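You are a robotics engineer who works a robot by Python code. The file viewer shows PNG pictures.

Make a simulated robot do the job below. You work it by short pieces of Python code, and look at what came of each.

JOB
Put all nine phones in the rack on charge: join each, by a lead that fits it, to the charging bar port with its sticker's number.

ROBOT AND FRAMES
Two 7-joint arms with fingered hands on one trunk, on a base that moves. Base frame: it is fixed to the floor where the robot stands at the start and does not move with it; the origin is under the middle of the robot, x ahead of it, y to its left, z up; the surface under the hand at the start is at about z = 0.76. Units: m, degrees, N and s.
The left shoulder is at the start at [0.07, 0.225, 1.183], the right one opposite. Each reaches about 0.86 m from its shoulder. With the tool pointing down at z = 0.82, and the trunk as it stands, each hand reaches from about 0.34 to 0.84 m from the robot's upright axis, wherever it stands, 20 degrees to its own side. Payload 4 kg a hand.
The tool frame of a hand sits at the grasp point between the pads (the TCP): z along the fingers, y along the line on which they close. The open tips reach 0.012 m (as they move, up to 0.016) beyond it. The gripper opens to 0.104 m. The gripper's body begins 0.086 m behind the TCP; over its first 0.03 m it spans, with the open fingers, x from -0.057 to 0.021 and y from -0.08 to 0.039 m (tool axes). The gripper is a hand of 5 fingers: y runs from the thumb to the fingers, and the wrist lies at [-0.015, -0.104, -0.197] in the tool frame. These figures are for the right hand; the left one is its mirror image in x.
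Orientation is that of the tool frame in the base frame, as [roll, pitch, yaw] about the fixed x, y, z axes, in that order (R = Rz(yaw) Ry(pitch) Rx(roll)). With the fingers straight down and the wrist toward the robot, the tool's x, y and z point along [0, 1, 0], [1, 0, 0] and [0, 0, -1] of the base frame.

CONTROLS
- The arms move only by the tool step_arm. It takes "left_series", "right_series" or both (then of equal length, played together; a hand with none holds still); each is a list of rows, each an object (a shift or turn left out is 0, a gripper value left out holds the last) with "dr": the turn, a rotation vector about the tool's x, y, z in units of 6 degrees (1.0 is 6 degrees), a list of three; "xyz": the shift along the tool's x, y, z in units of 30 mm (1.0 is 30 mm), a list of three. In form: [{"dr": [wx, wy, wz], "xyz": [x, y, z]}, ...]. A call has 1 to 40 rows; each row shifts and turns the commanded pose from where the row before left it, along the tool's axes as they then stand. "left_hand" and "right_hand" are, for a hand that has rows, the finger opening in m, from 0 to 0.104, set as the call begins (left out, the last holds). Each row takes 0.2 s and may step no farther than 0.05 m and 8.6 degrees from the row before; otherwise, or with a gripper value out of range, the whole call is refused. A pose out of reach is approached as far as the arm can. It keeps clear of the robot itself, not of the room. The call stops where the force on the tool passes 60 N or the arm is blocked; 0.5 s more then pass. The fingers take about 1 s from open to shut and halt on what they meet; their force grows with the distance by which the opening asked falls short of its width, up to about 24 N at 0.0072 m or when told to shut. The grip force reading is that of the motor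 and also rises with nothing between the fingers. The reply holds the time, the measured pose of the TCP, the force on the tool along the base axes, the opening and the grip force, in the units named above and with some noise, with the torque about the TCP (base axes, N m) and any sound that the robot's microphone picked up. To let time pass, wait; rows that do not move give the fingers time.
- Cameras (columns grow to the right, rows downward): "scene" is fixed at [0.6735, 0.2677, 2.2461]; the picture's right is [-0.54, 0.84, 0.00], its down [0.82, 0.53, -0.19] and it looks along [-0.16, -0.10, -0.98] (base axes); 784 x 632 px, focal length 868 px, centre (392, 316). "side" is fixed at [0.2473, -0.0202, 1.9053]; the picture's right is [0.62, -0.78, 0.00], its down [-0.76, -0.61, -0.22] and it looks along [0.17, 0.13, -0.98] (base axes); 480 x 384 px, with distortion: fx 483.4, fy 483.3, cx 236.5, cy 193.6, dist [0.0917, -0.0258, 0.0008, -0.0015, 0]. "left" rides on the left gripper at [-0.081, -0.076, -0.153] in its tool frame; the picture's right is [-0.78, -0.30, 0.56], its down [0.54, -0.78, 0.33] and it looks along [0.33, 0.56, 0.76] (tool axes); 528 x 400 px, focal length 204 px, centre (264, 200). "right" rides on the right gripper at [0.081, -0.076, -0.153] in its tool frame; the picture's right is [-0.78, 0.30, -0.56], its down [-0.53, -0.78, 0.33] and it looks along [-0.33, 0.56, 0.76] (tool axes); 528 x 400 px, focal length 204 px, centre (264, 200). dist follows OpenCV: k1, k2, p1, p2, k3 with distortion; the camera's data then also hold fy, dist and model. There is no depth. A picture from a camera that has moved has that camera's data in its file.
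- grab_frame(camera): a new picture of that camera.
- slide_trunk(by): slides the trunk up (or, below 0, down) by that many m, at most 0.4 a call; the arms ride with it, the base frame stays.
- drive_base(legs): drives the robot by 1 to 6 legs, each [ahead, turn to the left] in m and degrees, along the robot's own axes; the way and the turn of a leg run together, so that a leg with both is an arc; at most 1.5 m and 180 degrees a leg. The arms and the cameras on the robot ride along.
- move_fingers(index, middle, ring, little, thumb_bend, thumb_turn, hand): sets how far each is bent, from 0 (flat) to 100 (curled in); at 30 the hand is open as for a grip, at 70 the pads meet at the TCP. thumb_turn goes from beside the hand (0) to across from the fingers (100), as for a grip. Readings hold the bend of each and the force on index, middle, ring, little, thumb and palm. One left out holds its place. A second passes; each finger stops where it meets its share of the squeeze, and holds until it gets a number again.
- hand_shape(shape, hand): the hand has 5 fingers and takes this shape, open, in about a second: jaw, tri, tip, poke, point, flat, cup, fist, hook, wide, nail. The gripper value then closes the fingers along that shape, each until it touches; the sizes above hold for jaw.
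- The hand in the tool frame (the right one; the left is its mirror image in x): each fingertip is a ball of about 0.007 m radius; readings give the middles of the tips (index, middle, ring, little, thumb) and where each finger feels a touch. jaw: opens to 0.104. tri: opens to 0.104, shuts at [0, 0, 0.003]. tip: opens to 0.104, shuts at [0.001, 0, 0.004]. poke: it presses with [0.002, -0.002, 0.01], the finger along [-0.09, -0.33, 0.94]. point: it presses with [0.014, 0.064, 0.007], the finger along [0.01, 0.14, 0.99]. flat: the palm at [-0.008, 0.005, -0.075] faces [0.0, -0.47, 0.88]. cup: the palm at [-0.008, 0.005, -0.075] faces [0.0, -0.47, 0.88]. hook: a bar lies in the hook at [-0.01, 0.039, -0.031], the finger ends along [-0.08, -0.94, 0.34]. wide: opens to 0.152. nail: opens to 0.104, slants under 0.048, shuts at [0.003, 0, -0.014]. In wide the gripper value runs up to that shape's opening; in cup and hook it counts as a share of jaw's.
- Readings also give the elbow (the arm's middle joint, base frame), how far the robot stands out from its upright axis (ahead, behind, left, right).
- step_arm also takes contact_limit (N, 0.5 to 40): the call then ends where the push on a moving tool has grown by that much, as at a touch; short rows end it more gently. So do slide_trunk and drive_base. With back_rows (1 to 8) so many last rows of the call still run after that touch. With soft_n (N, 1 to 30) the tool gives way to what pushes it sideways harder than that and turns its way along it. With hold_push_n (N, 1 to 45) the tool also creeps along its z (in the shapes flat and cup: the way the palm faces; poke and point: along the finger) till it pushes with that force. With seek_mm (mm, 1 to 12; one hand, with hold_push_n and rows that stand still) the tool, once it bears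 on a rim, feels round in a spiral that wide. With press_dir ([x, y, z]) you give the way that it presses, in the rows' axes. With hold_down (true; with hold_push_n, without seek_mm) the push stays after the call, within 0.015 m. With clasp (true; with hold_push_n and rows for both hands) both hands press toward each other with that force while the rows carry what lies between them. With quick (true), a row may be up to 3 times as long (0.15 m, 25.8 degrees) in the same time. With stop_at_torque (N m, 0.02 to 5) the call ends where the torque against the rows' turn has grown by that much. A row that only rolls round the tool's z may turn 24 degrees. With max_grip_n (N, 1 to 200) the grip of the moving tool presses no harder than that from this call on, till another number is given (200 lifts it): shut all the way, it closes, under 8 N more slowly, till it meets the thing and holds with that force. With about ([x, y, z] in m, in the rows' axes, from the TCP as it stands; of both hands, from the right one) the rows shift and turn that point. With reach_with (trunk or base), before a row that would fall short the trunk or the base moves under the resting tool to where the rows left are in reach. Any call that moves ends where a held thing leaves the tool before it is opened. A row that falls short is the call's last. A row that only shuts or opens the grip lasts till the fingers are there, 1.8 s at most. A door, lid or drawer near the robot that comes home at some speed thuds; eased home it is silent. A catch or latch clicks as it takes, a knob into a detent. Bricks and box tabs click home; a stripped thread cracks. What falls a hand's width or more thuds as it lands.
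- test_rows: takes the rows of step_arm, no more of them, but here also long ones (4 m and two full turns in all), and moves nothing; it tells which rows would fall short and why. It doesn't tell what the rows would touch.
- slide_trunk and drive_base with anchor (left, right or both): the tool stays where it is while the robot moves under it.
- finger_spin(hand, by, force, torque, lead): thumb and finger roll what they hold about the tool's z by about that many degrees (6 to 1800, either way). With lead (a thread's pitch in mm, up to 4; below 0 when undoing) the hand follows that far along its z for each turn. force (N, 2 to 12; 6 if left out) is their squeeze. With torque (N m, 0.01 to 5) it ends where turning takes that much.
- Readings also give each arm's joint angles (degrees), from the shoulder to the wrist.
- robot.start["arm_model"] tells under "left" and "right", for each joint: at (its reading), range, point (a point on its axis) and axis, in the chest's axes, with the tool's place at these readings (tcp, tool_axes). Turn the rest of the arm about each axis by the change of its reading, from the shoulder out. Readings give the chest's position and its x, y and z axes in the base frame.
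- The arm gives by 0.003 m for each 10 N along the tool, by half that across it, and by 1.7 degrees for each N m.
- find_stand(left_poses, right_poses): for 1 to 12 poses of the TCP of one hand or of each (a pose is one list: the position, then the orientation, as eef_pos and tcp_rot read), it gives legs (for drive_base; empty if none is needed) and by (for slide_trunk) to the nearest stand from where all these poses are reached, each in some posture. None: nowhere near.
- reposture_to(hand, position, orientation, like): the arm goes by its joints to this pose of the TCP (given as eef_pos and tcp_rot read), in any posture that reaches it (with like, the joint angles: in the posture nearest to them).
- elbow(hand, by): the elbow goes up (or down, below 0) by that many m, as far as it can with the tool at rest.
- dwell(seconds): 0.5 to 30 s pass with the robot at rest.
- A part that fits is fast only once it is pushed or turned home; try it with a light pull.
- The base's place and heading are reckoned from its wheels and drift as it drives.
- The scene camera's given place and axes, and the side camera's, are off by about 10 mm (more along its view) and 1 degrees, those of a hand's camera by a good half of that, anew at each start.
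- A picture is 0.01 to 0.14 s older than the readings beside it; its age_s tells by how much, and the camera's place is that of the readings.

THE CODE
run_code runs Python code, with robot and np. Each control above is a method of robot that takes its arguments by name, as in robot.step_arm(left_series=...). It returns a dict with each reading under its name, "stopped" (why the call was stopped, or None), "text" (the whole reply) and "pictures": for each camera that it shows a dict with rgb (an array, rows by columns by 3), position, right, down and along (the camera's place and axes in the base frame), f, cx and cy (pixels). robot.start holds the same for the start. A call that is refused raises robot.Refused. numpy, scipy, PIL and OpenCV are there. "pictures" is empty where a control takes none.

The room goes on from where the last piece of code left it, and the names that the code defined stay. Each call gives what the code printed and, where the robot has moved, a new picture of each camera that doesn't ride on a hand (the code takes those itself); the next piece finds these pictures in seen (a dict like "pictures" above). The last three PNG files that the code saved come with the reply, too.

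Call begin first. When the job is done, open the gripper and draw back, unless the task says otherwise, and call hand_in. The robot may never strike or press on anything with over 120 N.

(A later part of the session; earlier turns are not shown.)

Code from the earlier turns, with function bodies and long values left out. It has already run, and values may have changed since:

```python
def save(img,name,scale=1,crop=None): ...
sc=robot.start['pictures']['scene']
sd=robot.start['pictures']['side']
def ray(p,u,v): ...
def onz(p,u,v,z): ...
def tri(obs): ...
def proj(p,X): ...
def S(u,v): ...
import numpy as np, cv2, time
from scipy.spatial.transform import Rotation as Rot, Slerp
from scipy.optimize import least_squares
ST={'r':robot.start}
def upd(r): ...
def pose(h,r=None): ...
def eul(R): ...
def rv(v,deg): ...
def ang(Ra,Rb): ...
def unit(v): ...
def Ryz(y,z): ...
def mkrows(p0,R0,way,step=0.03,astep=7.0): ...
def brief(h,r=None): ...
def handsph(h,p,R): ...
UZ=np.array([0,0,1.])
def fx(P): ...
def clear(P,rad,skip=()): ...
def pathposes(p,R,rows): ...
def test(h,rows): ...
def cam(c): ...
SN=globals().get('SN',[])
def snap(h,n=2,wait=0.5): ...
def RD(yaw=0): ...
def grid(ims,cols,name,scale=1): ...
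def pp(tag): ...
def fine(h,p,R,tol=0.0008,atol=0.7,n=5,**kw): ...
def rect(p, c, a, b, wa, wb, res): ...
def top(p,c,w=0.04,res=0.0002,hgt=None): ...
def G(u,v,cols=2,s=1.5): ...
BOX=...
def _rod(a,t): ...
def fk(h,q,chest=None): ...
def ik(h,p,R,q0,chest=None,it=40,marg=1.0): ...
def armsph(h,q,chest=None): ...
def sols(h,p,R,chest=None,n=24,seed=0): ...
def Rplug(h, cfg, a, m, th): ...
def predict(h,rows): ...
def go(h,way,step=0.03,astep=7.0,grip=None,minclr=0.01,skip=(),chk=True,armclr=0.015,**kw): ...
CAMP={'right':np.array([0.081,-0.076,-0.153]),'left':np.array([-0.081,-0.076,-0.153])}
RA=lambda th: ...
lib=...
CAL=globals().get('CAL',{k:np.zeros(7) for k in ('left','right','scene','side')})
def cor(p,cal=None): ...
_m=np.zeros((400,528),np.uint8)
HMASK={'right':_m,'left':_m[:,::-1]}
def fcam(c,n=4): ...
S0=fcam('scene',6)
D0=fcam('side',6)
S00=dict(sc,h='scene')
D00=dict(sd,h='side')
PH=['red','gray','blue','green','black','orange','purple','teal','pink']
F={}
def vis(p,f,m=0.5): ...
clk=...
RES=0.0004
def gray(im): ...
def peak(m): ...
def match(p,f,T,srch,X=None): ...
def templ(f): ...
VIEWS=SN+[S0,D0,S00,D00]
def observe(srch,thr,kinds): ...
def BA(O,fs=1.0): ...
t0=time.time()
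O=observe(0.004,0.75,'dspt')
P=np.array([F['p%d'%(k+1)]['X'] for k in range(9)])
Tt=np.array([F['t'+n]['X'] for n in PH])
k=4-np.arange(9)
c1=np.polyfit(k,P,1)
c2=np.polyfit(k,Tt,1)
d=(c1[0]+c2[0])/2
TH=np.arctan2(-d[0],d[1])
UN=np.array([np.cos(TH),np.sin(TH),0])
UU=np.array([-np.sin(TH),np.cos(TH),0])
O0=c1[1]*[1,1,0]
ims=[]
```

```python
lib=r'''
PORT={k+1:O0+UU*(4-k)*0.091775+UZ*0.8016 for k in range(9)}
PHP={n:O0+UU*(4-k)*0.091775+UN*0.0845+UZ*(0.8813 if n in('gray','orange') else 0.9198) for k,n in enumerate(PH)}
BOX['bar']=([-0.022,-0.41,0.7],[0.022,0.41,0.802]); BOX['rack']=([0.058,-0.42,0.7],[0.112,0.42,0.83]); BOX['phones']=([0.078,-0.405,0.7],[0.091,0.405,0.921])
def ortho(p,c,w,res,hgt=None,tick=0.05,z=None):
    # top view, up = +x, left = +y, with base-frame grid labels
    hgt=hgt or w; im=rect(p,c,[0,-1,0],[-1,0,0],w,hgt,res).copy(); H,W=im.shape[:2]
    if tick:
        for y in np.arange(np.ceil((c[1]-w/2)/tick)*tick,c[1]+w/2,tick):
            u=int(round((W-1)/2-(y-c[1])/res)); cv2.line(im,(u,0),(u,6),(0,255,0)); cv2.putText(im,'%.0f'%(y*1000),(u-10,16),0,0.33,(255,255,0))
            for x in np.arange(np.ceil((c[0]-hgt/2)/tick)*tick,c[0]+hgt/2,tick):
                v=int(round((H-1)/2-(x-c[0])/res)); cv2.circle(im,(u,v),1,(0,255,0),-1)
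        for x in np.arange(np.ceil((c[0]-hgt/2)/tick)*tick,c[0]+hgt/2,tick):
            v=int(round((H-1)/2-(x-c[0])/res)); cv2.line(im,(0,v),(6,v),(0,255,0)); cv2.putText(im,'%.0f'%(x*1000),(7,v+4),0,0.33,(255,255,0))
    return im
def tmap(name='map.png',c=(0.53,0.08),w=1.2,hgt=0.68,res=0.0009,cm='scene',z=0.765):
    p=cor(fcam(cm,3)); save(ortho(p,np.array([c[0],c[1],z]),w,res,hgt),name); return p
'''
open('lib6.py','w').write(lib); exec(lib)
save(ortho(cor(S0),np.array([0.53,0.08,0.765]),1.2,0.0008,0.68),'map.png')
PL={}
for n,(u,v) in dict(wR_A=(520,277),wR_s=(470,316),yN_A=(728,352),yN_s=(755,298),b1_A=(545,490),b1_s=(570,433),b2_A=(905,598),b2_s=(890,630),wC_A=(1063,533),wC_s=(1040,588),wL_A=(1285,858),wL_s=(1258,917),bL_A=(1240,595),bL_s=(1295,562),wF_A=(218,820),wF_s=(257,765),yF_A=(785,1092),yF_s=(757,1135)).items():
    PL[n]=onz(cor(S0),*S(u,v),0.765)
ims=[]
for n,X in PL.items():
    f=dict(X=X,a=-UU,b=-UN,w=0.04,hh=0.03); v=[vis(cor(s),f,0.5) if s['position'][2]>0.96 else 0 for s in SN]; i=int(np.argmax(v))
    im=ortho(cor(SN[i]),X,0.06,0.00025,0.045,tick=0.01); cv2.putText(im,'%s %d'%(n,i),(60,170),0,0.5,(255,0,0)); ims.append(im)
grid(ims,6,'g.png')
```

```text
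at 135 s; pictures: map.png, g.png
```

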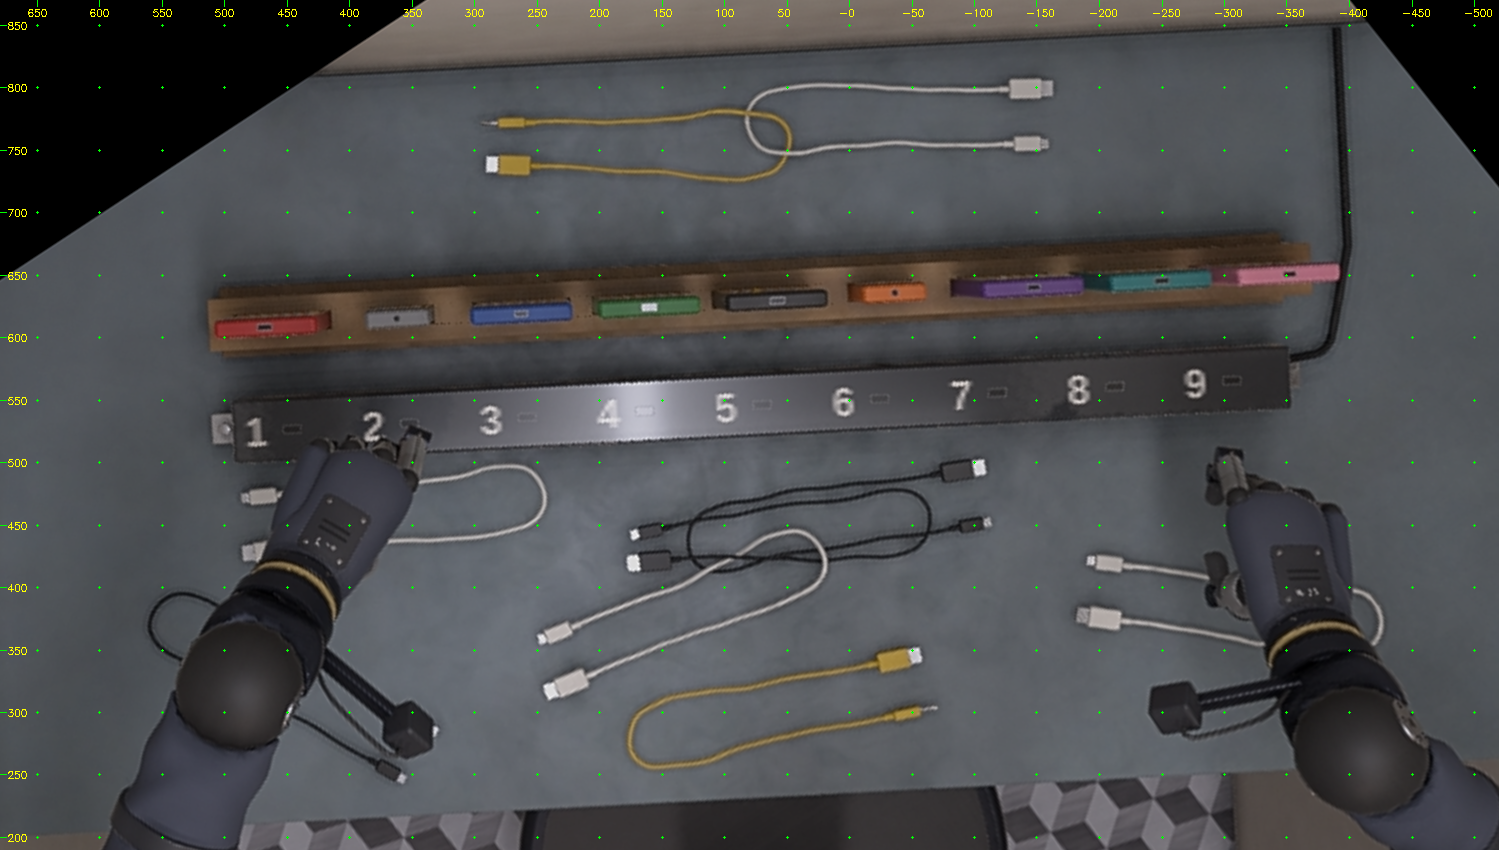

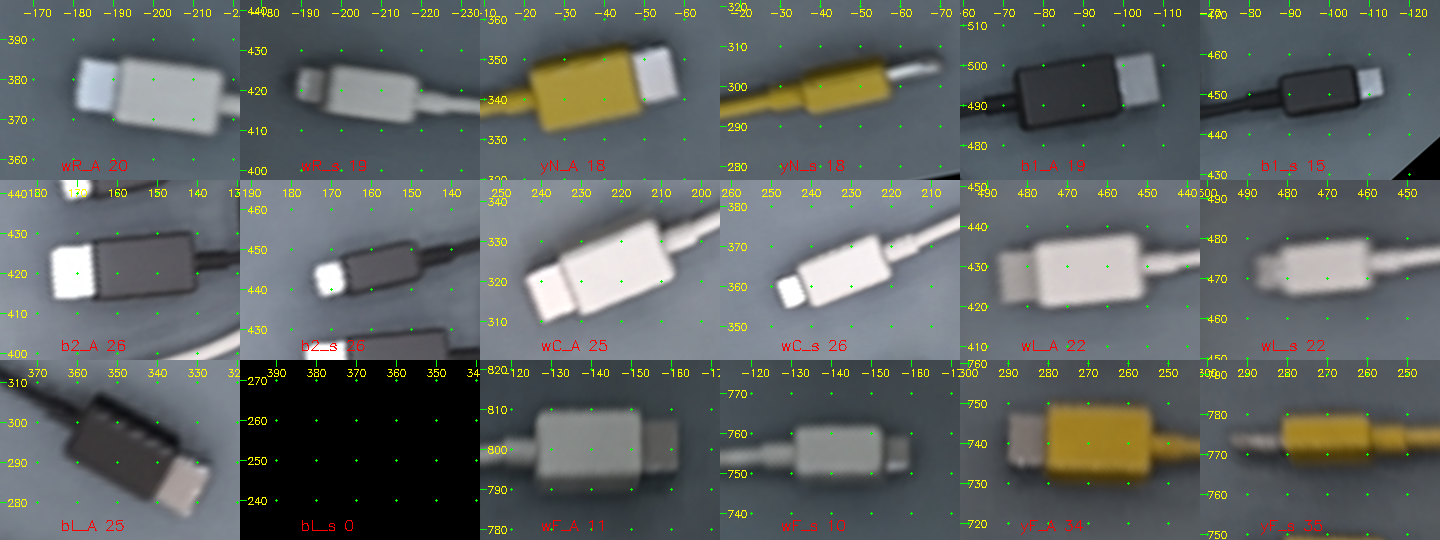

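```python
lib=r'''
def tips(h,r=None):
    r=r or ST['r']; p,R=pose(h,r); return np.array(r[h+'_fingertips'])@R.T+p
def shift(h,d,step=0.004,grip=None,rest=0,**kw):
    p,R=pose(h); rows=mkrows(p,R,[(p+np.array(d,float),R)],step)+[{}]*rest
    a={h+'_series':rows}; a.update(kw)
    if grip is not None: a[h+'_hand']=float(grip)
    return upd(robot.step_arm(**a))
def setgrip(h,g,n=3,**kw): return upd(robot.step_arm(**{h+'_series':[{}]*n,h+'_hand':float(g)},**kw))
def force(h,t=0.6): return np.array(upd(robot.dwell(seconds=t))[h+'_ft_force'])
'''
open('lib7.py','w').write(lib); exec(lib)
h='right'
for shape,tilt in (('nail',0),('nail',22),('tip',0),('tip',35)):
    R=Rplug(h,'A',[0,1,0],UZ,90-tilt)
    go(h,([0.485,-0.2,0.81],R),minclr=0.004,skip=('table',))
    if ST['r']['right_shape']!=shape: upd(robot.hand_shape(shape=shape,hand=h))
    setgrip(h,0.026)
    zt=tips(h)[[0,4],2].min()
    shift(h,[0,0,0.778-zt],0.02)
    r=shift(h,[0,0,-0.02],0.001,contact_limit=2.5)
    print(shape,tilt,r['stopped']); f=force(h); print('  ',f,tips(h)[:,2],ST['r']['right_finger forces'],pose(h)[0],[ (k,v) for k,v in ST['r'].items() if 'touch' in k])
    shift(h,[0,0,0.03],0.02)
```

```text
nail 0 stopped in row 3 (right hand): the force on the tool changed by as much as was asked; the commanded pose now lies on the row's line, as far along as the tool got
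   [-7.8 -1.8  4.3] [0.7801 0.8127 0.8201 0.8259 0.7803] [10.6, 0.1, 0.0, 0.0, 0.0, 0.0] [ 0.4842 -0.1967  0.7656] [('right_touch', [[0.0017, 0.0535, -0.0341], None, None, None, None])]
nail 22 stopped in row 2 (right hand): the force on the tool changed by as much as was asked; the commanded pose now lies on the row's line, as far along as the tool got
   [-3.8 -0.7  2.2] [0.782  0.8082 0.8094 0.8102 0.7821] [4.1, 0.1, 0.0, 0.0, 0.1, 0.0] [ 0.485  -0.1993  0.7679] [('right_touch', [[-0.0001, 0.0527, -0.0333], None, None, None, None])]
tip 0 stopped in row 13 (right hand): the force on the tool changed by as much as was asked; the commanded pose now lies on the row's line, as far along as the tool got
   [-0.1 -0.3  0.3] [0.7674 0.8188 0.8262 0.8338 0.7674] [0.3, 0.1, 0.0, 0.0, 0.5, 0.1] [ 0.4887 -0.1994  0.7716] [('right_touch', [None, None, None, None, [0.004, -0.0252, 0.0126]])]
tip 35 stopped in row 12 (right hand): the force on the tool changed by as much as was asked; the commanded pose now lies on the row's line, as far along as the tool got
   [ 0.5 -0.4  1.1] [0.7693 0.8061 0.8034 0.8033 0.7694] [0.1, 0.1, 0.0, 0.1, 0.9, 0.0] [ 0.4835 -0.2007  0.7726] [('right_touch', [None, None, None, None, [-0.0047, -0.0234, 0.0122]])]
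at 165 s; pictures: scene, side
```

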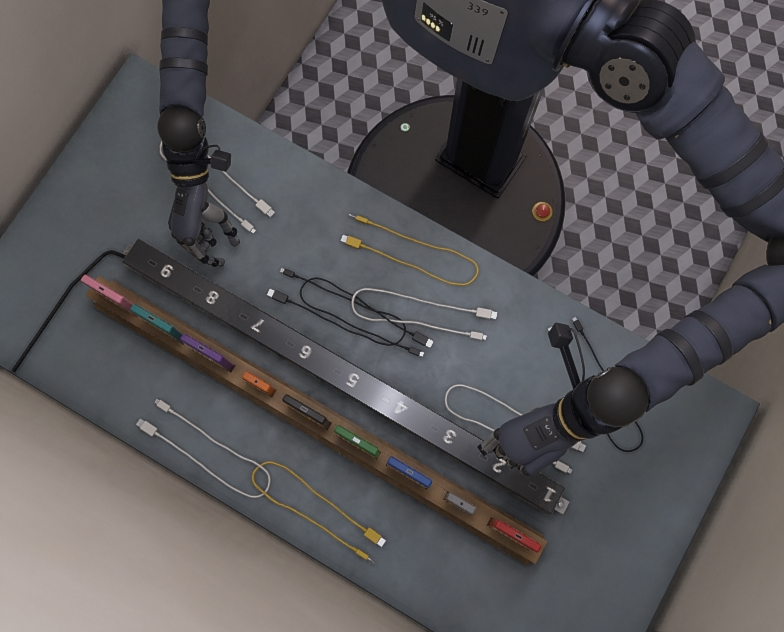

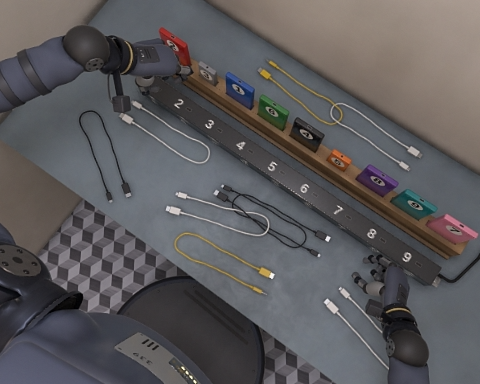

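```python
HS=np.array([[0.002,0.022,-0.012,0.008],[0.002,-0.022,-0.012,0.008],[0.002,0.046,-0.036,0.012],[0.002,-0.043,-0.028,0.013],
 [0.005,0.035,-0.07,0.014],[0.002,-0.04,-0.07,0.022],[-0.011,0.02,-0.042,0.012],[-0.028,0.018,-0.046,0.012],[-0.046,0.012,-0.055,0.012],
 [-0.04,0.01,-0.09,0.02],[-0.04,-0.03,-0.11,0.022],[0.0,0.0,-0.1,0.025],[-0.015,-0.05,-0.125,0.04],[-0.015,-0.075,-0.16,0.043],[-0.015,-0.104,-0.197,0.05],
 [0.086,-0.085,-0.165,0.028],[0.045,-0.085,-0.165,0.02]])
ZT=0.7595
for shape,tilt,g in (('nail',0,0.026),('nail',0,0.014),('nail',22,0.014),('nail',-35,0.014)):
    R=Rplug(h,'A',[0,1,0],UZ,90-tilt)
    go(h,([0.395,-0.125,0.80],R),minclr=0.004,skip=('table',))
    if ST['r']['right_shape']!=shape: upd(robot.hand_shape(shape=shape,hand=h))
    setgrip(h,g)
    zt=tips(h)[[0,4],2].min()
    shift(h,[0,0,0.778-zt],0.02)
    r=shift(h,[0,0,-0.02],0.001,contact_limit=4)
    print(shape,tilt,r['stopped'][:20]); f=force(h); r=ST['r']; print('  ',f,tips(h)[:,2],r['right_finger forces'],pose(h)[0],r.get('right_touch'),r['right_fingertips'][0],r['right_fingertips'][4])
    shift(h,[0,0,0.03],0.02)
```

```text
nail 0 stopped in row 11 (r
   [-0.5  0.6  1. ] [0.7662 0.8    0.8074 0.815  0.7677] [1.2, 0.0, 0.0, 0.1, 0.0, 0.0] [ 0.3976 -0.1228  0.7528] [[0.0055, 0.0168, -0.0072], None, None, None, None] [0.0022, 0.0204, -0.0135] [0.0014, -0.0209, -0.0148]
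nail 0 stopped in row 14 (r
   [-0.2 -0.4  1.9] [0.7681 0.8012 0.8088 0.8158 0.7697] [2.0, 0.0, 0.0, 0.1, 0.0, 0.0] [ 0.3961 -0.1282  0.754 ] [[0.0052, 0.0148, -0.0066], None, None, None, None] [0.0032, 0.0141, -0.0141] [0.0025, -0.0146, -0.0157]
nail 22 stopped in row 14 (r
   [0.3 1.6 3.2] [0.7675 0.7943 0.7956 0.7973 0.7686] [1.4, 0.1, 0.0, 0.1, 0.9, 0.0] [ 0.3954 -0.1246  0.7539] [[-0.0023, 0.0177, -0.0079], None, None, None, [-0.002, -0.017, -0.0072]] [0.003, 0.0146, -0.0134] [0.0028, -0.0151, -0.0147]
nail -35 stopped in row 13 (r
   [-0.3  0.1  0.7] [0.7678 0.8024 0.8172 0.8304 0.7701] [0.1, 0.1, 0.0, 0.0, 0.1, 0.0] [ 0.3962 -0.1253  0.7584] None [0.0032, 0.0146, -0.0136] [0.0019, -0.0156, -0.0156]
at 198 s; pictures: scene, side
```

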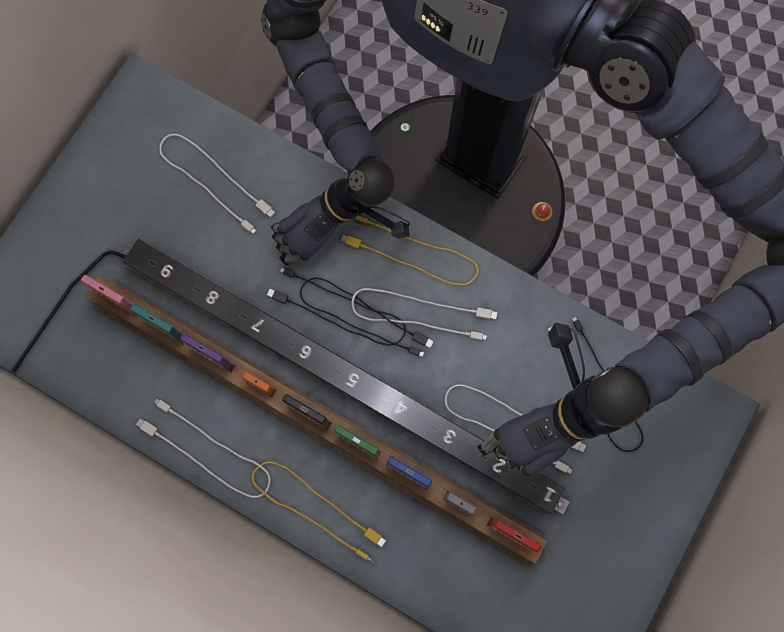

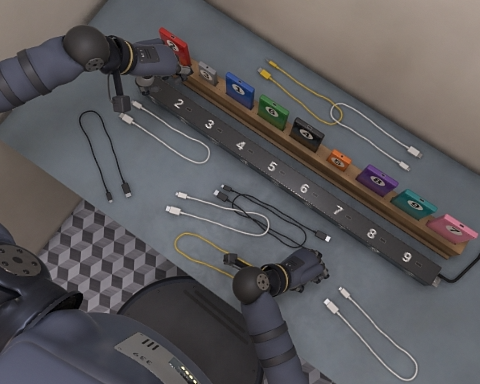

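```python
lib=r'''
from scipy.optimize import minimize
from scipy.ndimage import map_coordinates
# plug frame: origin body centre, x to the tip, y width, z thickness. (body L,W,T),(metal L,W,T)
DIM={'A':((0.024,0.015,0.008),(0.010,0.012,0.0045)),'C':((0.020,0.0115,0.0065),(0.007,0.0083,0.0026)),'M':((0.018,0.0105,0.006),(0.006,0.007,0.002)),'R':((0.020,0.007,0.007),(0.012,0.003,0.003))}
def boxedges(c,s):
    E=[]
    for ax in range(3):
        i,j=[k for k in range(3) if k!=ax]
        for a in(-1,1):
            for b in(-1,1):
                p=np.array(c,float);p[i]+=a*s[i]/2;p[j]+=b*s[j]/2;p0=p.copy();p1=p.copy();p0[ax]-=s[ax]/2;p1[ax]+=s[ax]/2
                n1=np.zeros(3);n1[i]=a;n2=np.zeros(3);n2[j]=b;E.append((p0,p1,n1,n2))
    return E
def pedges(t,p,X,R,sil=True):
    B,M=DIM[t]; o=R.T@(p['position']-X); out=[]
    for k,(c,s) in enumerate((([0,0,0],B),([B[0]/2+M[0]/2,0,0],M))):
        for p0,p1,n1,n2 in boxedges(c,s):
            v1,v2=n1@(o-p0)>0,n2@(o-p0)>0
            if k==1 and max(p0[0],p1[0])<B[0]/2+1e-5: continue
            if (v1!=v2) or (not sil and v1 and v2): out.append((p0,p1,k))
    return out
def drawplug(im,tf,t,p,X,R,col=(255,0,0)):
    for p0,p1,k in pedges(t,p,X,R,False):
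        uv=tf(proj(p,np.array([p0,p1])@R.T+X)); cv2.line(im,tuple((uv[0]*16).astype(int)),tuple((uv[1]*16).astype(int)),col,1,cv2.LINE_AA,4)
def zoom(p,X,size=0.06,out=360,plugs=(),marks=(),gam=1.0,up=None):
    # virtual camera aimed at X, upright
    d=unit(X-p['position']); upv=np.array(UZ if up is None else up,float)
    if abs(d@upv)>0.93: upv=np.array([1.,0,0])
    a=unit(np.cross(d,upv)); b=np.cross(d,a); res=size/out
    im=rect(p,X,a,b,size+res/2,size+res/2,res)
    im=(255*(im/255.)**gam).astype(np.uint8).copy()
    q=dict(position=p['position'],right=a,down=b,along=d,f=np.linalg.norm(X-p['position'])/res,cx=(out-1)/2,cy=(out-1)/2,rgb=im)
    for k,(t,P,R) in enumerate(plugs): drawplug(im,lambda u:u,t,q,P,R,[(255,0,0),(0,255,255)][k%2])
    for M in marks: cv2.drawMarker(im,tuple(np.round(proj(q,M)).astype(int)),(0,255,0),0,7)
    return q
def fitplug(t,views,X,R,dof,sig,occ=(),blurs=(1.2,0.6),starts=None):
    # dof: function(x)->(X,R); sig: prior sigmas
    x=np.zeros(len(sig)); sig=np.array(sig,float)
    for bi,bl in enumerate(blurs):
        X1,R1=dof(x); V=[]
        for p in views:
            I=cv2.GaussianBlur(np.sqrt(p['rgb'].astype(np.float32))*16,(0,0),bl); uv=proj(p,X1); u0,v0=max(0,int(uv[0])-70),max(0,int(uv[1])-70)
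            I=cv2.resize(I[v0:v0+140,u0:u0+140],None,fx=3,fy=3,interpolation=cv2.INTER_CUBIC)
            P=[];T=[];W=[]
            for p0,p1,k in pedges(t,p,X1,R1):
                L=np.linalg.norm(p1-p0); n=max(1,int(L/0.0012))
                for s in (np.arange(n)+.5)/n:
                    q=p0+(p1-p0)*s; w=R1@q+X1; dd=unit(w-p['position']); hid=False
                    for c,r in occ:
                        e=c-p['position']
                        if np.linalg.norm(e-dd*(e@dd))<r and e@dd<np.linalg.norm(w-p['position'])+0.002: hid=True
                    if not hid: P.append(q);T.append(unit(p1-p0));W.append(L/n)
            if P: V.append((p,I,u0,v0,np.array(P),np.array(T),np.array(W)))
        def cost(z):
            X1,R1=dof(z*sig); s=0
            for p,I,u0,v0,P,T,W in V:
                a=np.atleast_2d(proj(p,P@R1.T+X1)); b=np.atleast_2d(proj(p,(P+T*1e-3)@R1.T+X1))-a; l=np.linalg.norm(b,axis=1); n=np.stack([-b[:,1],b[:,0]],1)/l[:,None]
                q=np.vstack([a+n*0.6,a-n*0.6]); q=((q-[u0,v0]+.5)*3-.5).astype(np.float32)
                v=cv2.remap(I,q[None,:,0],q[None,:,1],cv2.INTER_LINEAR,borderMode=cv2.BORDER_REPLICATE)[0]; g=np.linalg.norm(v[:len(a)]-v[len(a):],axis=1)
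                s+=(np.sqrt(g+4)*W*1000*l).sum()
            return -s/20+0.5*z@z
        if bi==0:
            rg=np.random.default_rng(0); Z=np.vstack([np.zeros(len(sig)),rg.normal(size=(starts or 250,len(sig)))]); cs=[cost(z) for z in Z]; Z=Z[np.argsort(cs)[:3]]
        else: Z=[x/sig]
        rs=[minimize(cost,z,method='Nelder-Mead',options=dict(xatol=0.01,fatol=1e-3,initial_simplex=np.vstack([z,z+0.25*np.eye(len(z))]))) for z in Z]
        x=min(rs,key=lambda r:r.fun).x*sig
    return dof(x)+(x,)
def Rflat(yaw): return rv(UZ,yaw)
def fittable(t,views,xy,yaw,s=0.003,sy=8):
    X=np.array([xy[0],xy[1],ZT+DIM[t][0][2]/2])
    X,R,x=fitplug(t,views,X,None,lambda x:(X+[x[0],x[1],0],Rflat(yaw+x[2])),[s,s,sy])
    return X,yaw+x[2]
'''
open('lib8.py','w').write(lib); exec(lib)
R=Rplug(h,'A',[0.1,1,0],UZ,65)
go(h,([0.376,-0.215,0.80],R),minclr=0.004,skip=('table',),grip=0.028); brief(h)
s=cor(snap(h,3)); sc1=cor(fcam('scene',3))
X,yaw=fittable('A',[s],(0.376,-0.203),84); print(X,yaw)
X2,yaw2=fittable('A',[cor(S0)],(0.376,-0.203),84); print(X2,yaw2)
grid([zoom(s,X,0.08,480,[('A',X,Rflat(yaw))],up=[1,0,0]),zoom(cor(S0),X,0.08,480,[('A',X2,Rflat(yaw2))]),s],3,'g.png')
```

```text
right pos [ 0.3765 -0.2145  0.8013] rot [179.8, -24.9, 84.6] F [-0.2, 0.5, 0.0] gap 0.0279 ff [0.1, 0.2, 0.0, 0.1, 0.0, 0.0] q [-17.7, 51.9, -24.8, 119.7, 16.4, -36.0, 63.7] stop None
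[ 0.3759 -0.2032  0.7635] 80.76010913764306
[ 0.3748 -0.2051  0.7635] 82.3726081502969
at 201 s; pictures: scene, side, g.png
```

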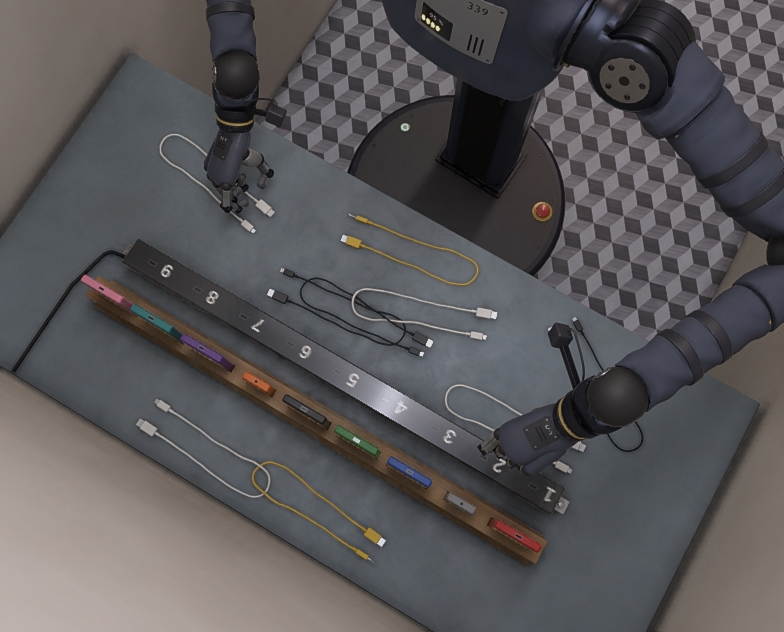

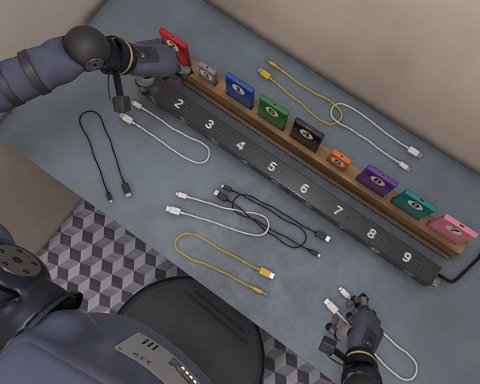

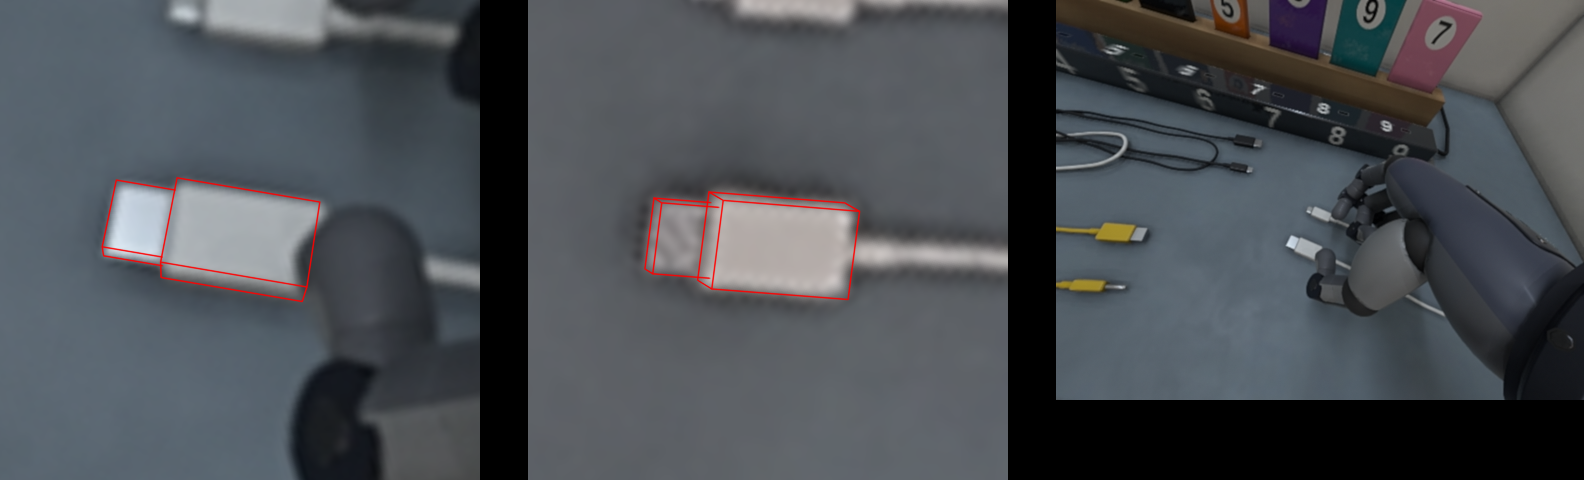

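```python
lib=r'''
def PN(h):
    t=np.array(ST['r'][h+'_fingertips']); return (t[0]+t[4])/2
def fing(h,tag=''):
    r=ST['r']; t=r[h+'_fingertips']; print(tag,'t',r['time_s'],'gap',r[h+'_finger_gap'],'ff',r[h+'_finger forces'],'F',r[h+'_ft_force'],'tips',t[0],t[4],'touch',r.get(h+'_touch'),'pos',r[h+'_eef_pos'],'stop',r['stopped'],[ (k,v) for k,v in r.items() if 'sound' in k or 'heard' in k])
def occl(h):
    T=tips(h); return [(T[0],0.0075),(T[4],0.0088)]
'''
open('lib9.py','w').write(lib); exec(lib)
yaw=81.5; a=Rflat(yaw)[:,0]; R=Rplug(h,'A',a,UZ,65)
G0=X-a*0.002; G0[2]=0.781
go(h,(G0-R@PN(h),R),minclr=None); print(fine(h,G0-R@PN(h),R))
r=shift(h,[0,0,-0.018],0.002,contact_limit=3); fing(h,'down'); print(tips(h)[[0,4]])
p,Rc=pose(h)
r=setgrip(h,0.0,4,max_grip_n=6,hold_push_n=3,press_dir=list(Rc.T@[0,0,-1])); fing(h,'shut'); print(tips(h)[[0,4]]); print(r['text'][:300])
s1=cor(snap(h,2))
r=shift(h,[0,0,0.024],0.008); fing(h,'lift')
s2=cor(snap(h,2))
grid([zoom(s,s['tcp'][0]+s['tcp'][1]@PN(h),0.09,500,up=[1,0,0]) for s in (s1,s2)],2,'g.png')
```

```text
0.003451849887871362
down t 206.3 gap 0.0278 ff [1.3, 0.0, 0.0, 0.0, 0.0, 0.0] F [-0.5, 0.0, 0.4] tips [0.002, 0.0212, -0.0137] [0.0013, -0.0218, -0.015] touch [[-0.003, 0.037, -0.0134], None, None, None, None] pos [0.3768, -0.1985, 0.7571] stop stopped in row 8 (right hand): the force on the tool changed by as much as was asked; the commanded pose now lies on the row's line, as far along as the tool got []
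[[ 0.3972 -0.2055  0.7704]
 [ 0.3545 -0.2004  0.7713]]
shut t 208.6 gap 0.0104 ff [7.5, 0.0, 0.1, 0.0, 8.0, 0.0] F [-0.7, -0.3, 3.2] tips [0.0033, 0.0122, -0.0123] [0.003, -0.0143, -0.0153] touch [[-0.0002, 0.0068, -0.0095], None, None, None, [-0.0001, -0.0089, -0.0089]] pos [0.3761, -0.1992, 0.7571] stop None []
[[ 0.3878 -0.2032  0.7697]
 [ 0.3614 -0.2008  0.7722]]
time_s: 208.6
left_eef_pos: [0.5012, 0.3599, 0.9689]
left_tcp_rot: [179.7, 0.0, 60.1]
left_ft_force: [-0.7, -0.3, 0.8]
left_mean force: [-0.27, -0.1, 0.06]
left_moment: [0.01, 0.01, 0.04]
left_finger_gap: 0.0302
left_grip_force: 0.1
left_shape: nail
left_bend: [70.0, 93.0, 95.0, 96.0, 50.0, 100.0]
l
lift t 210.2 gap 0.0098 ff [6.4, 0.0, 0.0, 0.0, 6.7, 0.0] F [-0.6, 0.2, -0.2] tips [0.0033, 0.0122, -0.0123] [0.0015, -0.0149, -0.0154] touch [[-0.0006, 0.0065, -0.0086], None, None, None, [0.0, -0.0086, -0.0091]] pos [0.3748, -0.1993, 0.7793] stop None []
at 211 s; pictures: scene, side, g.png
```

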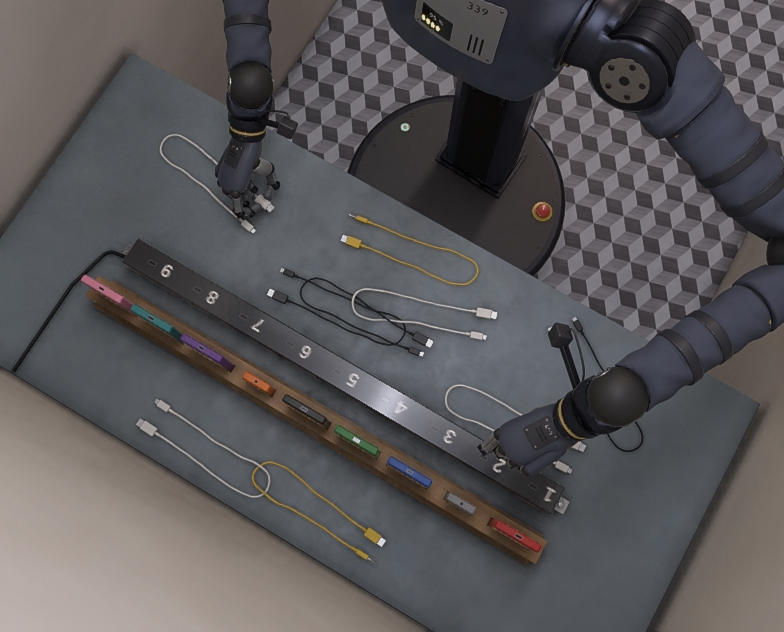

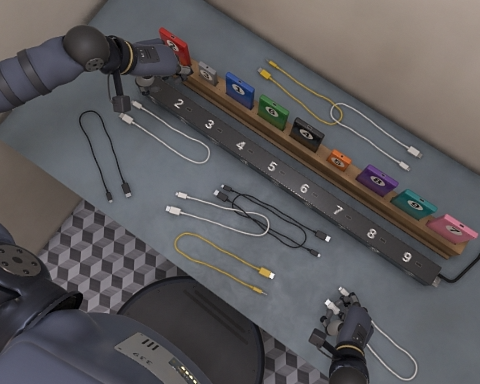

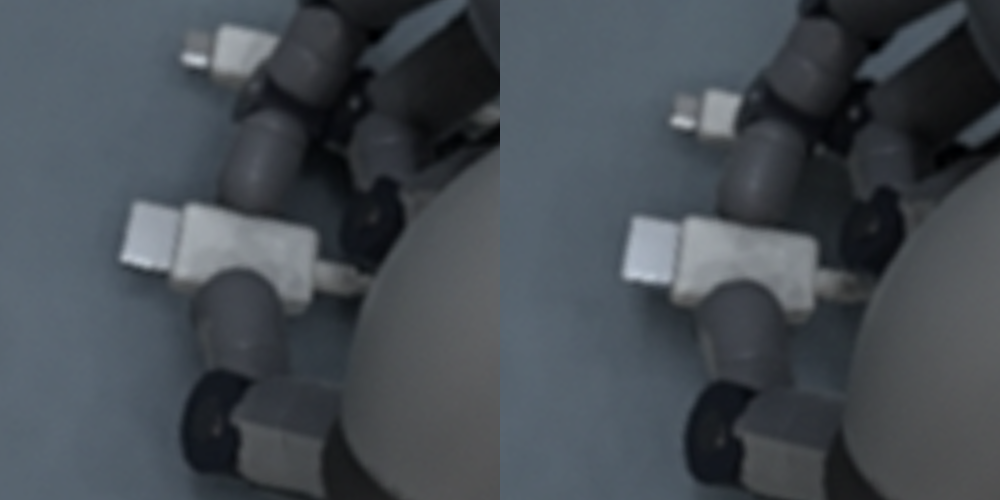

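```python
ss=[]
for g in (10,16):
    r=setgrip(h,0.0,4,max_grip_n=g); fing(h,'grip%d'%g); ss.append(cor(snap(h,2)))
grid([zoom(s,s['tcp'][0]+s['tcp'][1]@PN(h),0.09,500,up=[1,0,0]) for s in ss],2,'g.png')
for d,st in [([0,0,0.002],0.01),([0,0,0.002],0.01),([0.002,0,0],0.01),([-0.002,0,0],0.01),([0,0.002,0],0.01),([0,-0.002,0],0.01),([0,0,0.004],0.0005),([0.004,0,0],0.0005),([0,0.004,0],0.0005),([0,0,0.0005],0.01),([0,0,0.0005],0.01),([0,0,0.0005],0.01)]:
    p0=pose(h)[0]; shift(h,d,st); p1=pose(h)[0]; upd(robot.dwell(seconds=0.5)); p2=pose(h)[0]; print(np.array(d)*1000,st,(p1-p0)*1000,(p2-p0)*1000,ST['r']['chest position'])
```

```text
grip10 t 211.8 gap 0.0102 ff [6.1, 0.1, 0.0, 0.1, 6.3, 0.1] F [-0.3, -0.1, 0.3] tips [0.0033, 0.0122, -0.0123] [0.003, -0.0153, -0.0154] touch [[-0.0005, 0.007, -0.0086], None, None, None, [0.0, -0.0085, -0.0083]] pos [0.3749, -0.1992, 0.7793] stop None []
grip16 t 213.2 gap 0.0096 ff [8.2, 0.0, 0.1, 0.0, 8.1, 0.1] F [0.4, -0.5, 0.0] tips [0.0029, 0.0102, -0.013] [0.003, -0.0153, -0.0154] touch [[0.0008, 0.0072, -0.0083], None, None, None, [-0.0009, -0.0094, -0.0089]] pos [0.3749, -0.1992, 0.7793] stop None []
[0. 0. 2.] 0.01 [-0.6 -1.2  0.9] [-0.6 -1.2  0.8] [-0.0004, -0.0005, 1.2646]
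[0. 0. 2.] 0.01 [1.4 0.9 2.4] [1.4 0.7 2.3] [-0.0004, -0.0005, 1.2646]
[2. 0. 0.] 0.01 [ 1.8 -0.2 -0.7] [ 1.8 -0.3 -0.7] [-0.0003, -0.0005, 1.2646]
[-2.  0.  0.] 0.01 [-3.4  0.7  0.2] [-3.3  0.7  0.2] [-0.0004, -0.0005, 1.2646]
[0. 2. 0.] 0.01 [1.8 1.2 1.3] [1.8 1.2 1.3] [-0.0004, -0.0005, 1.2646]
[ 0. -2.  0.] 0.01 [-0.3 -1.6  0.2] [-0.3 -1.7 -0.1] [-0.0004, -0.0005, 1.2646]
[0. 0. 4.] 0.0005 [ 1.2 -0.7  2.7] [ 0.5 -0.6  4.3] [-0.0003, -0.0005, 1.2646]
[4. 0. 0.] 0.0005 [3.3 0.4 1.2] [3.4 0.3 1.1] [-0.0004, -0.0005, 1.2646]
[0. 4. 0.] 0.0005 [ 1.5  4.  -0.6] [ 1.5  4.  -0.6] [-0.0004, -0.0005, 1.2646]
[0.  0.  0.5] 0.01 [-1.8 -0.4  0.8] [-1.8 -0.4  0.9] [-0.0004, -0.0005, 1.2646]
[0.  0.  0.5] 0.01 [0. 0. 0.] [0. 0. 0.] [-0.0004, -0.0005, 1.2646]
[0.  0.  0.5] 0.01 [0. 0. 0.] [0. 0. 0.] [-0.0004, -0.0005, 1.2646]
at 230 s; pictures: scene, side, g.png
```

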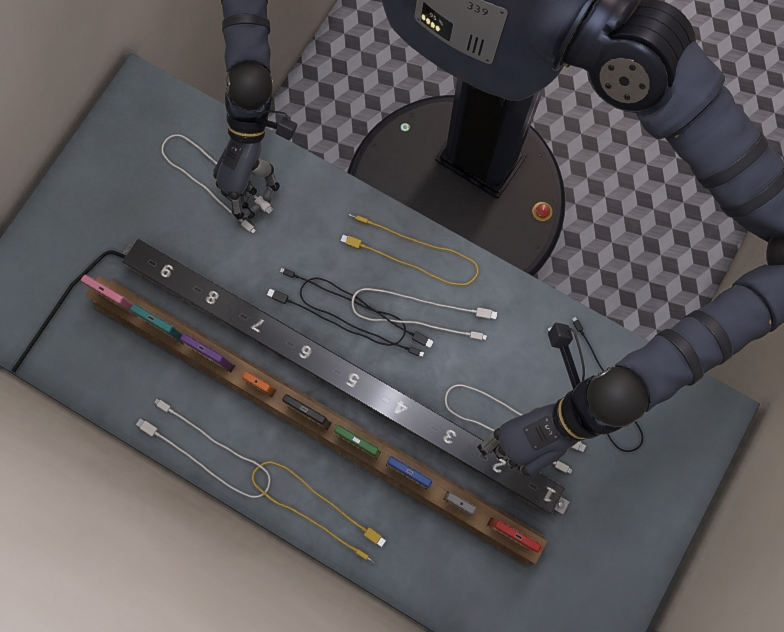

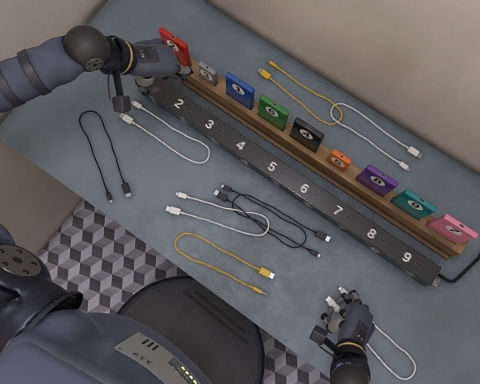

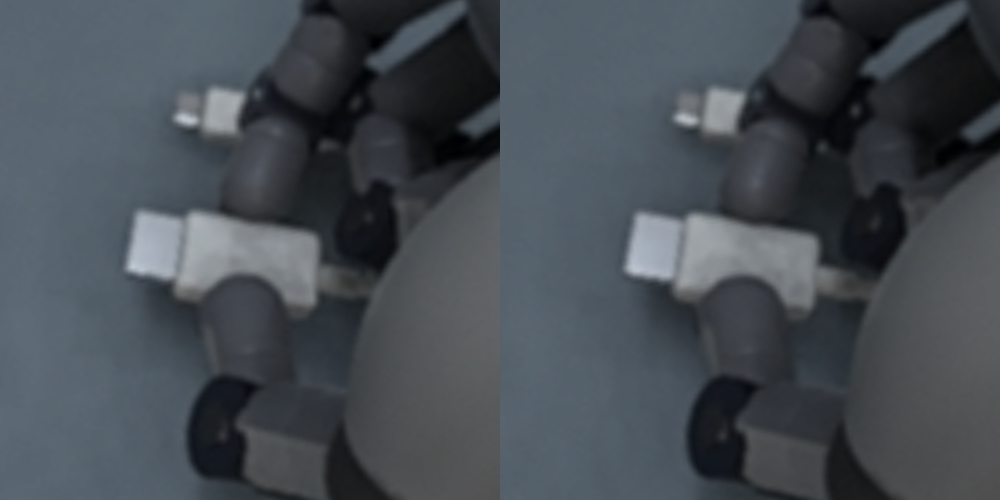

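```python
p,R0=pose(h)
RI=Rplug(h,'A',-UZ,-UN,65)
go(h,[(p+[0.02,-0.01,0.07],R0),([0.50,-0.25,0.89],RI)],step=0.015,astep=5,minclr=0.003); brief(h); fing(h); print(ST['r']['right_elbow'])
s=cor(snap(h,3))
grid([zoom(s,s['tcp'][0]+s['tcp'][1]@PN(h),0.09,500),s],2,'g.png',1.3)
```

```text
!! arm near (0.0185, 'wallR', 2)
right pos [ 0.5006 -0.2502  0.8905] rot [-178.8, 64.9, -175.8] F [0.3, -0.1, 0.3] gap 0.0087 ff [8.3, 0.1, 0.0, 0.0, 8.5, 0.0] q [3.1, 64.6, -39.2, 109.0, -29.8, 6.1, 4.4] stop None
 t 236.2 gap 0.0087 ff [8.3, 0.1, 0.0, 0.0, 8.5, 0.0] F [0.3, -0.1, 0.3] tips [0.003, 0.0119, -0.0129] [0.0025, -0.0142, -0.015] touch [[-0.0006, 0.0067, -0.0082], None, None, None, [-0.0012, -0.0089, -0.0074]] pos [0.5006, -0.2502, 0.8905] stop None []
[0.0966, -0.5197, 1.111]
at 237 s; pictures: scene, side, g.png
```

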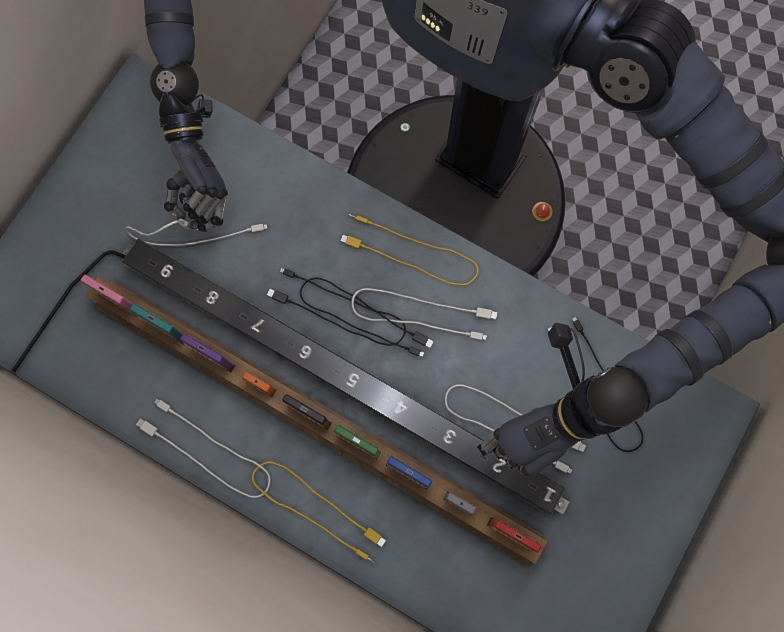

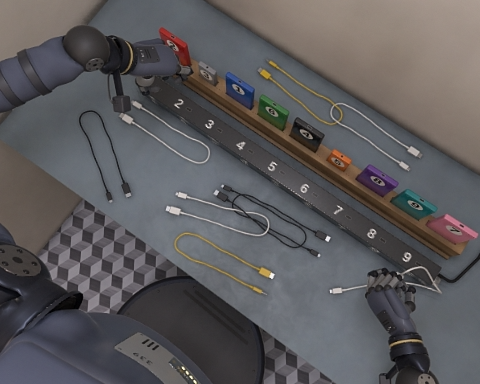

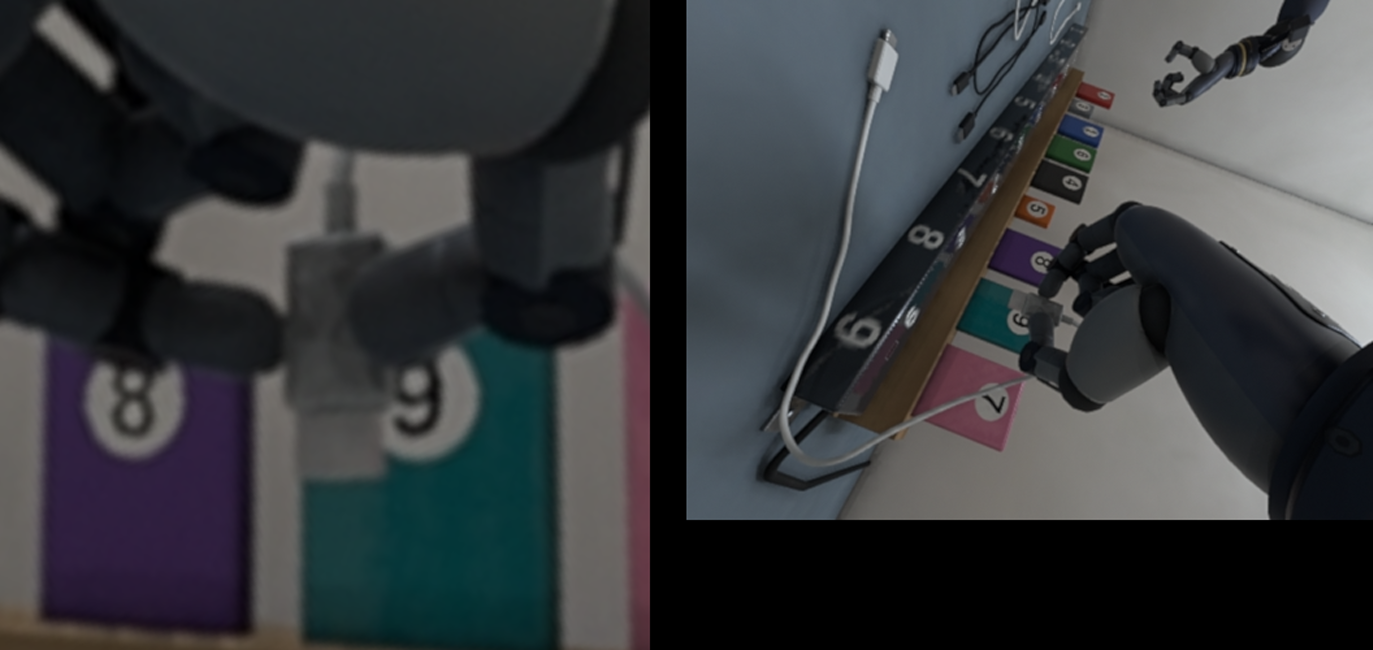

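```python
r=upd(robot.elbow(hand='right',by=-0.12)); brief('right'); print(r['right_elbow'])
Ro=Rplug('left','A',-UZ,rv(UZ,-40)@-UN,70)
c=np.array([0.43,0.03,0.90]); pt=c-Ro@CAMP['left']; print(pt)
go('left',[([0.5,0.15,0.98],Rplug('left','A',-UZ,-UN,45)),(pt,Ro)]); brief('left')
sl=cor(snap('left',3)); s=cor(snap(h,3))
P0=s['tcp'][0]+s['tcp'][1]@PN(h)
grid([zoom(s,P0,0.09,500,gam=0.7),zoom(sl,P0,0.09,500,gam=0.7),sl],3,'g.png')
```

```text
right pos [ 0.5005 -0.2492  0.8916] rot [-179.2, 64.9, -176.3] F [1.1, -0.5, 0.7] gap 0.0097 ff [8.0, 0.0, 0.0, 0.0, 8.3, 0.0] q [-13.3, 32.7, 0.7, 109.1, -95.1, 39.9, 47.4] stop None
[0.0265, -0.403, 0.9911]
[ 0.5211 -0.1339  0.9238]
left pos [ 0.5222 -0.1343  0.9233] rot [179.4, -70.1, -36.5] F [-0.1, -0.1, -0.1] gap 0.0302 ff [0.0, 0.0, 0.1, 0.0, 0.1, 0.0] q [48.2, 22.4, -80.7, 89.6, 99.2, -12.1, -127.2] stop None
at 245 s; pictures: scene, side, g.png
```

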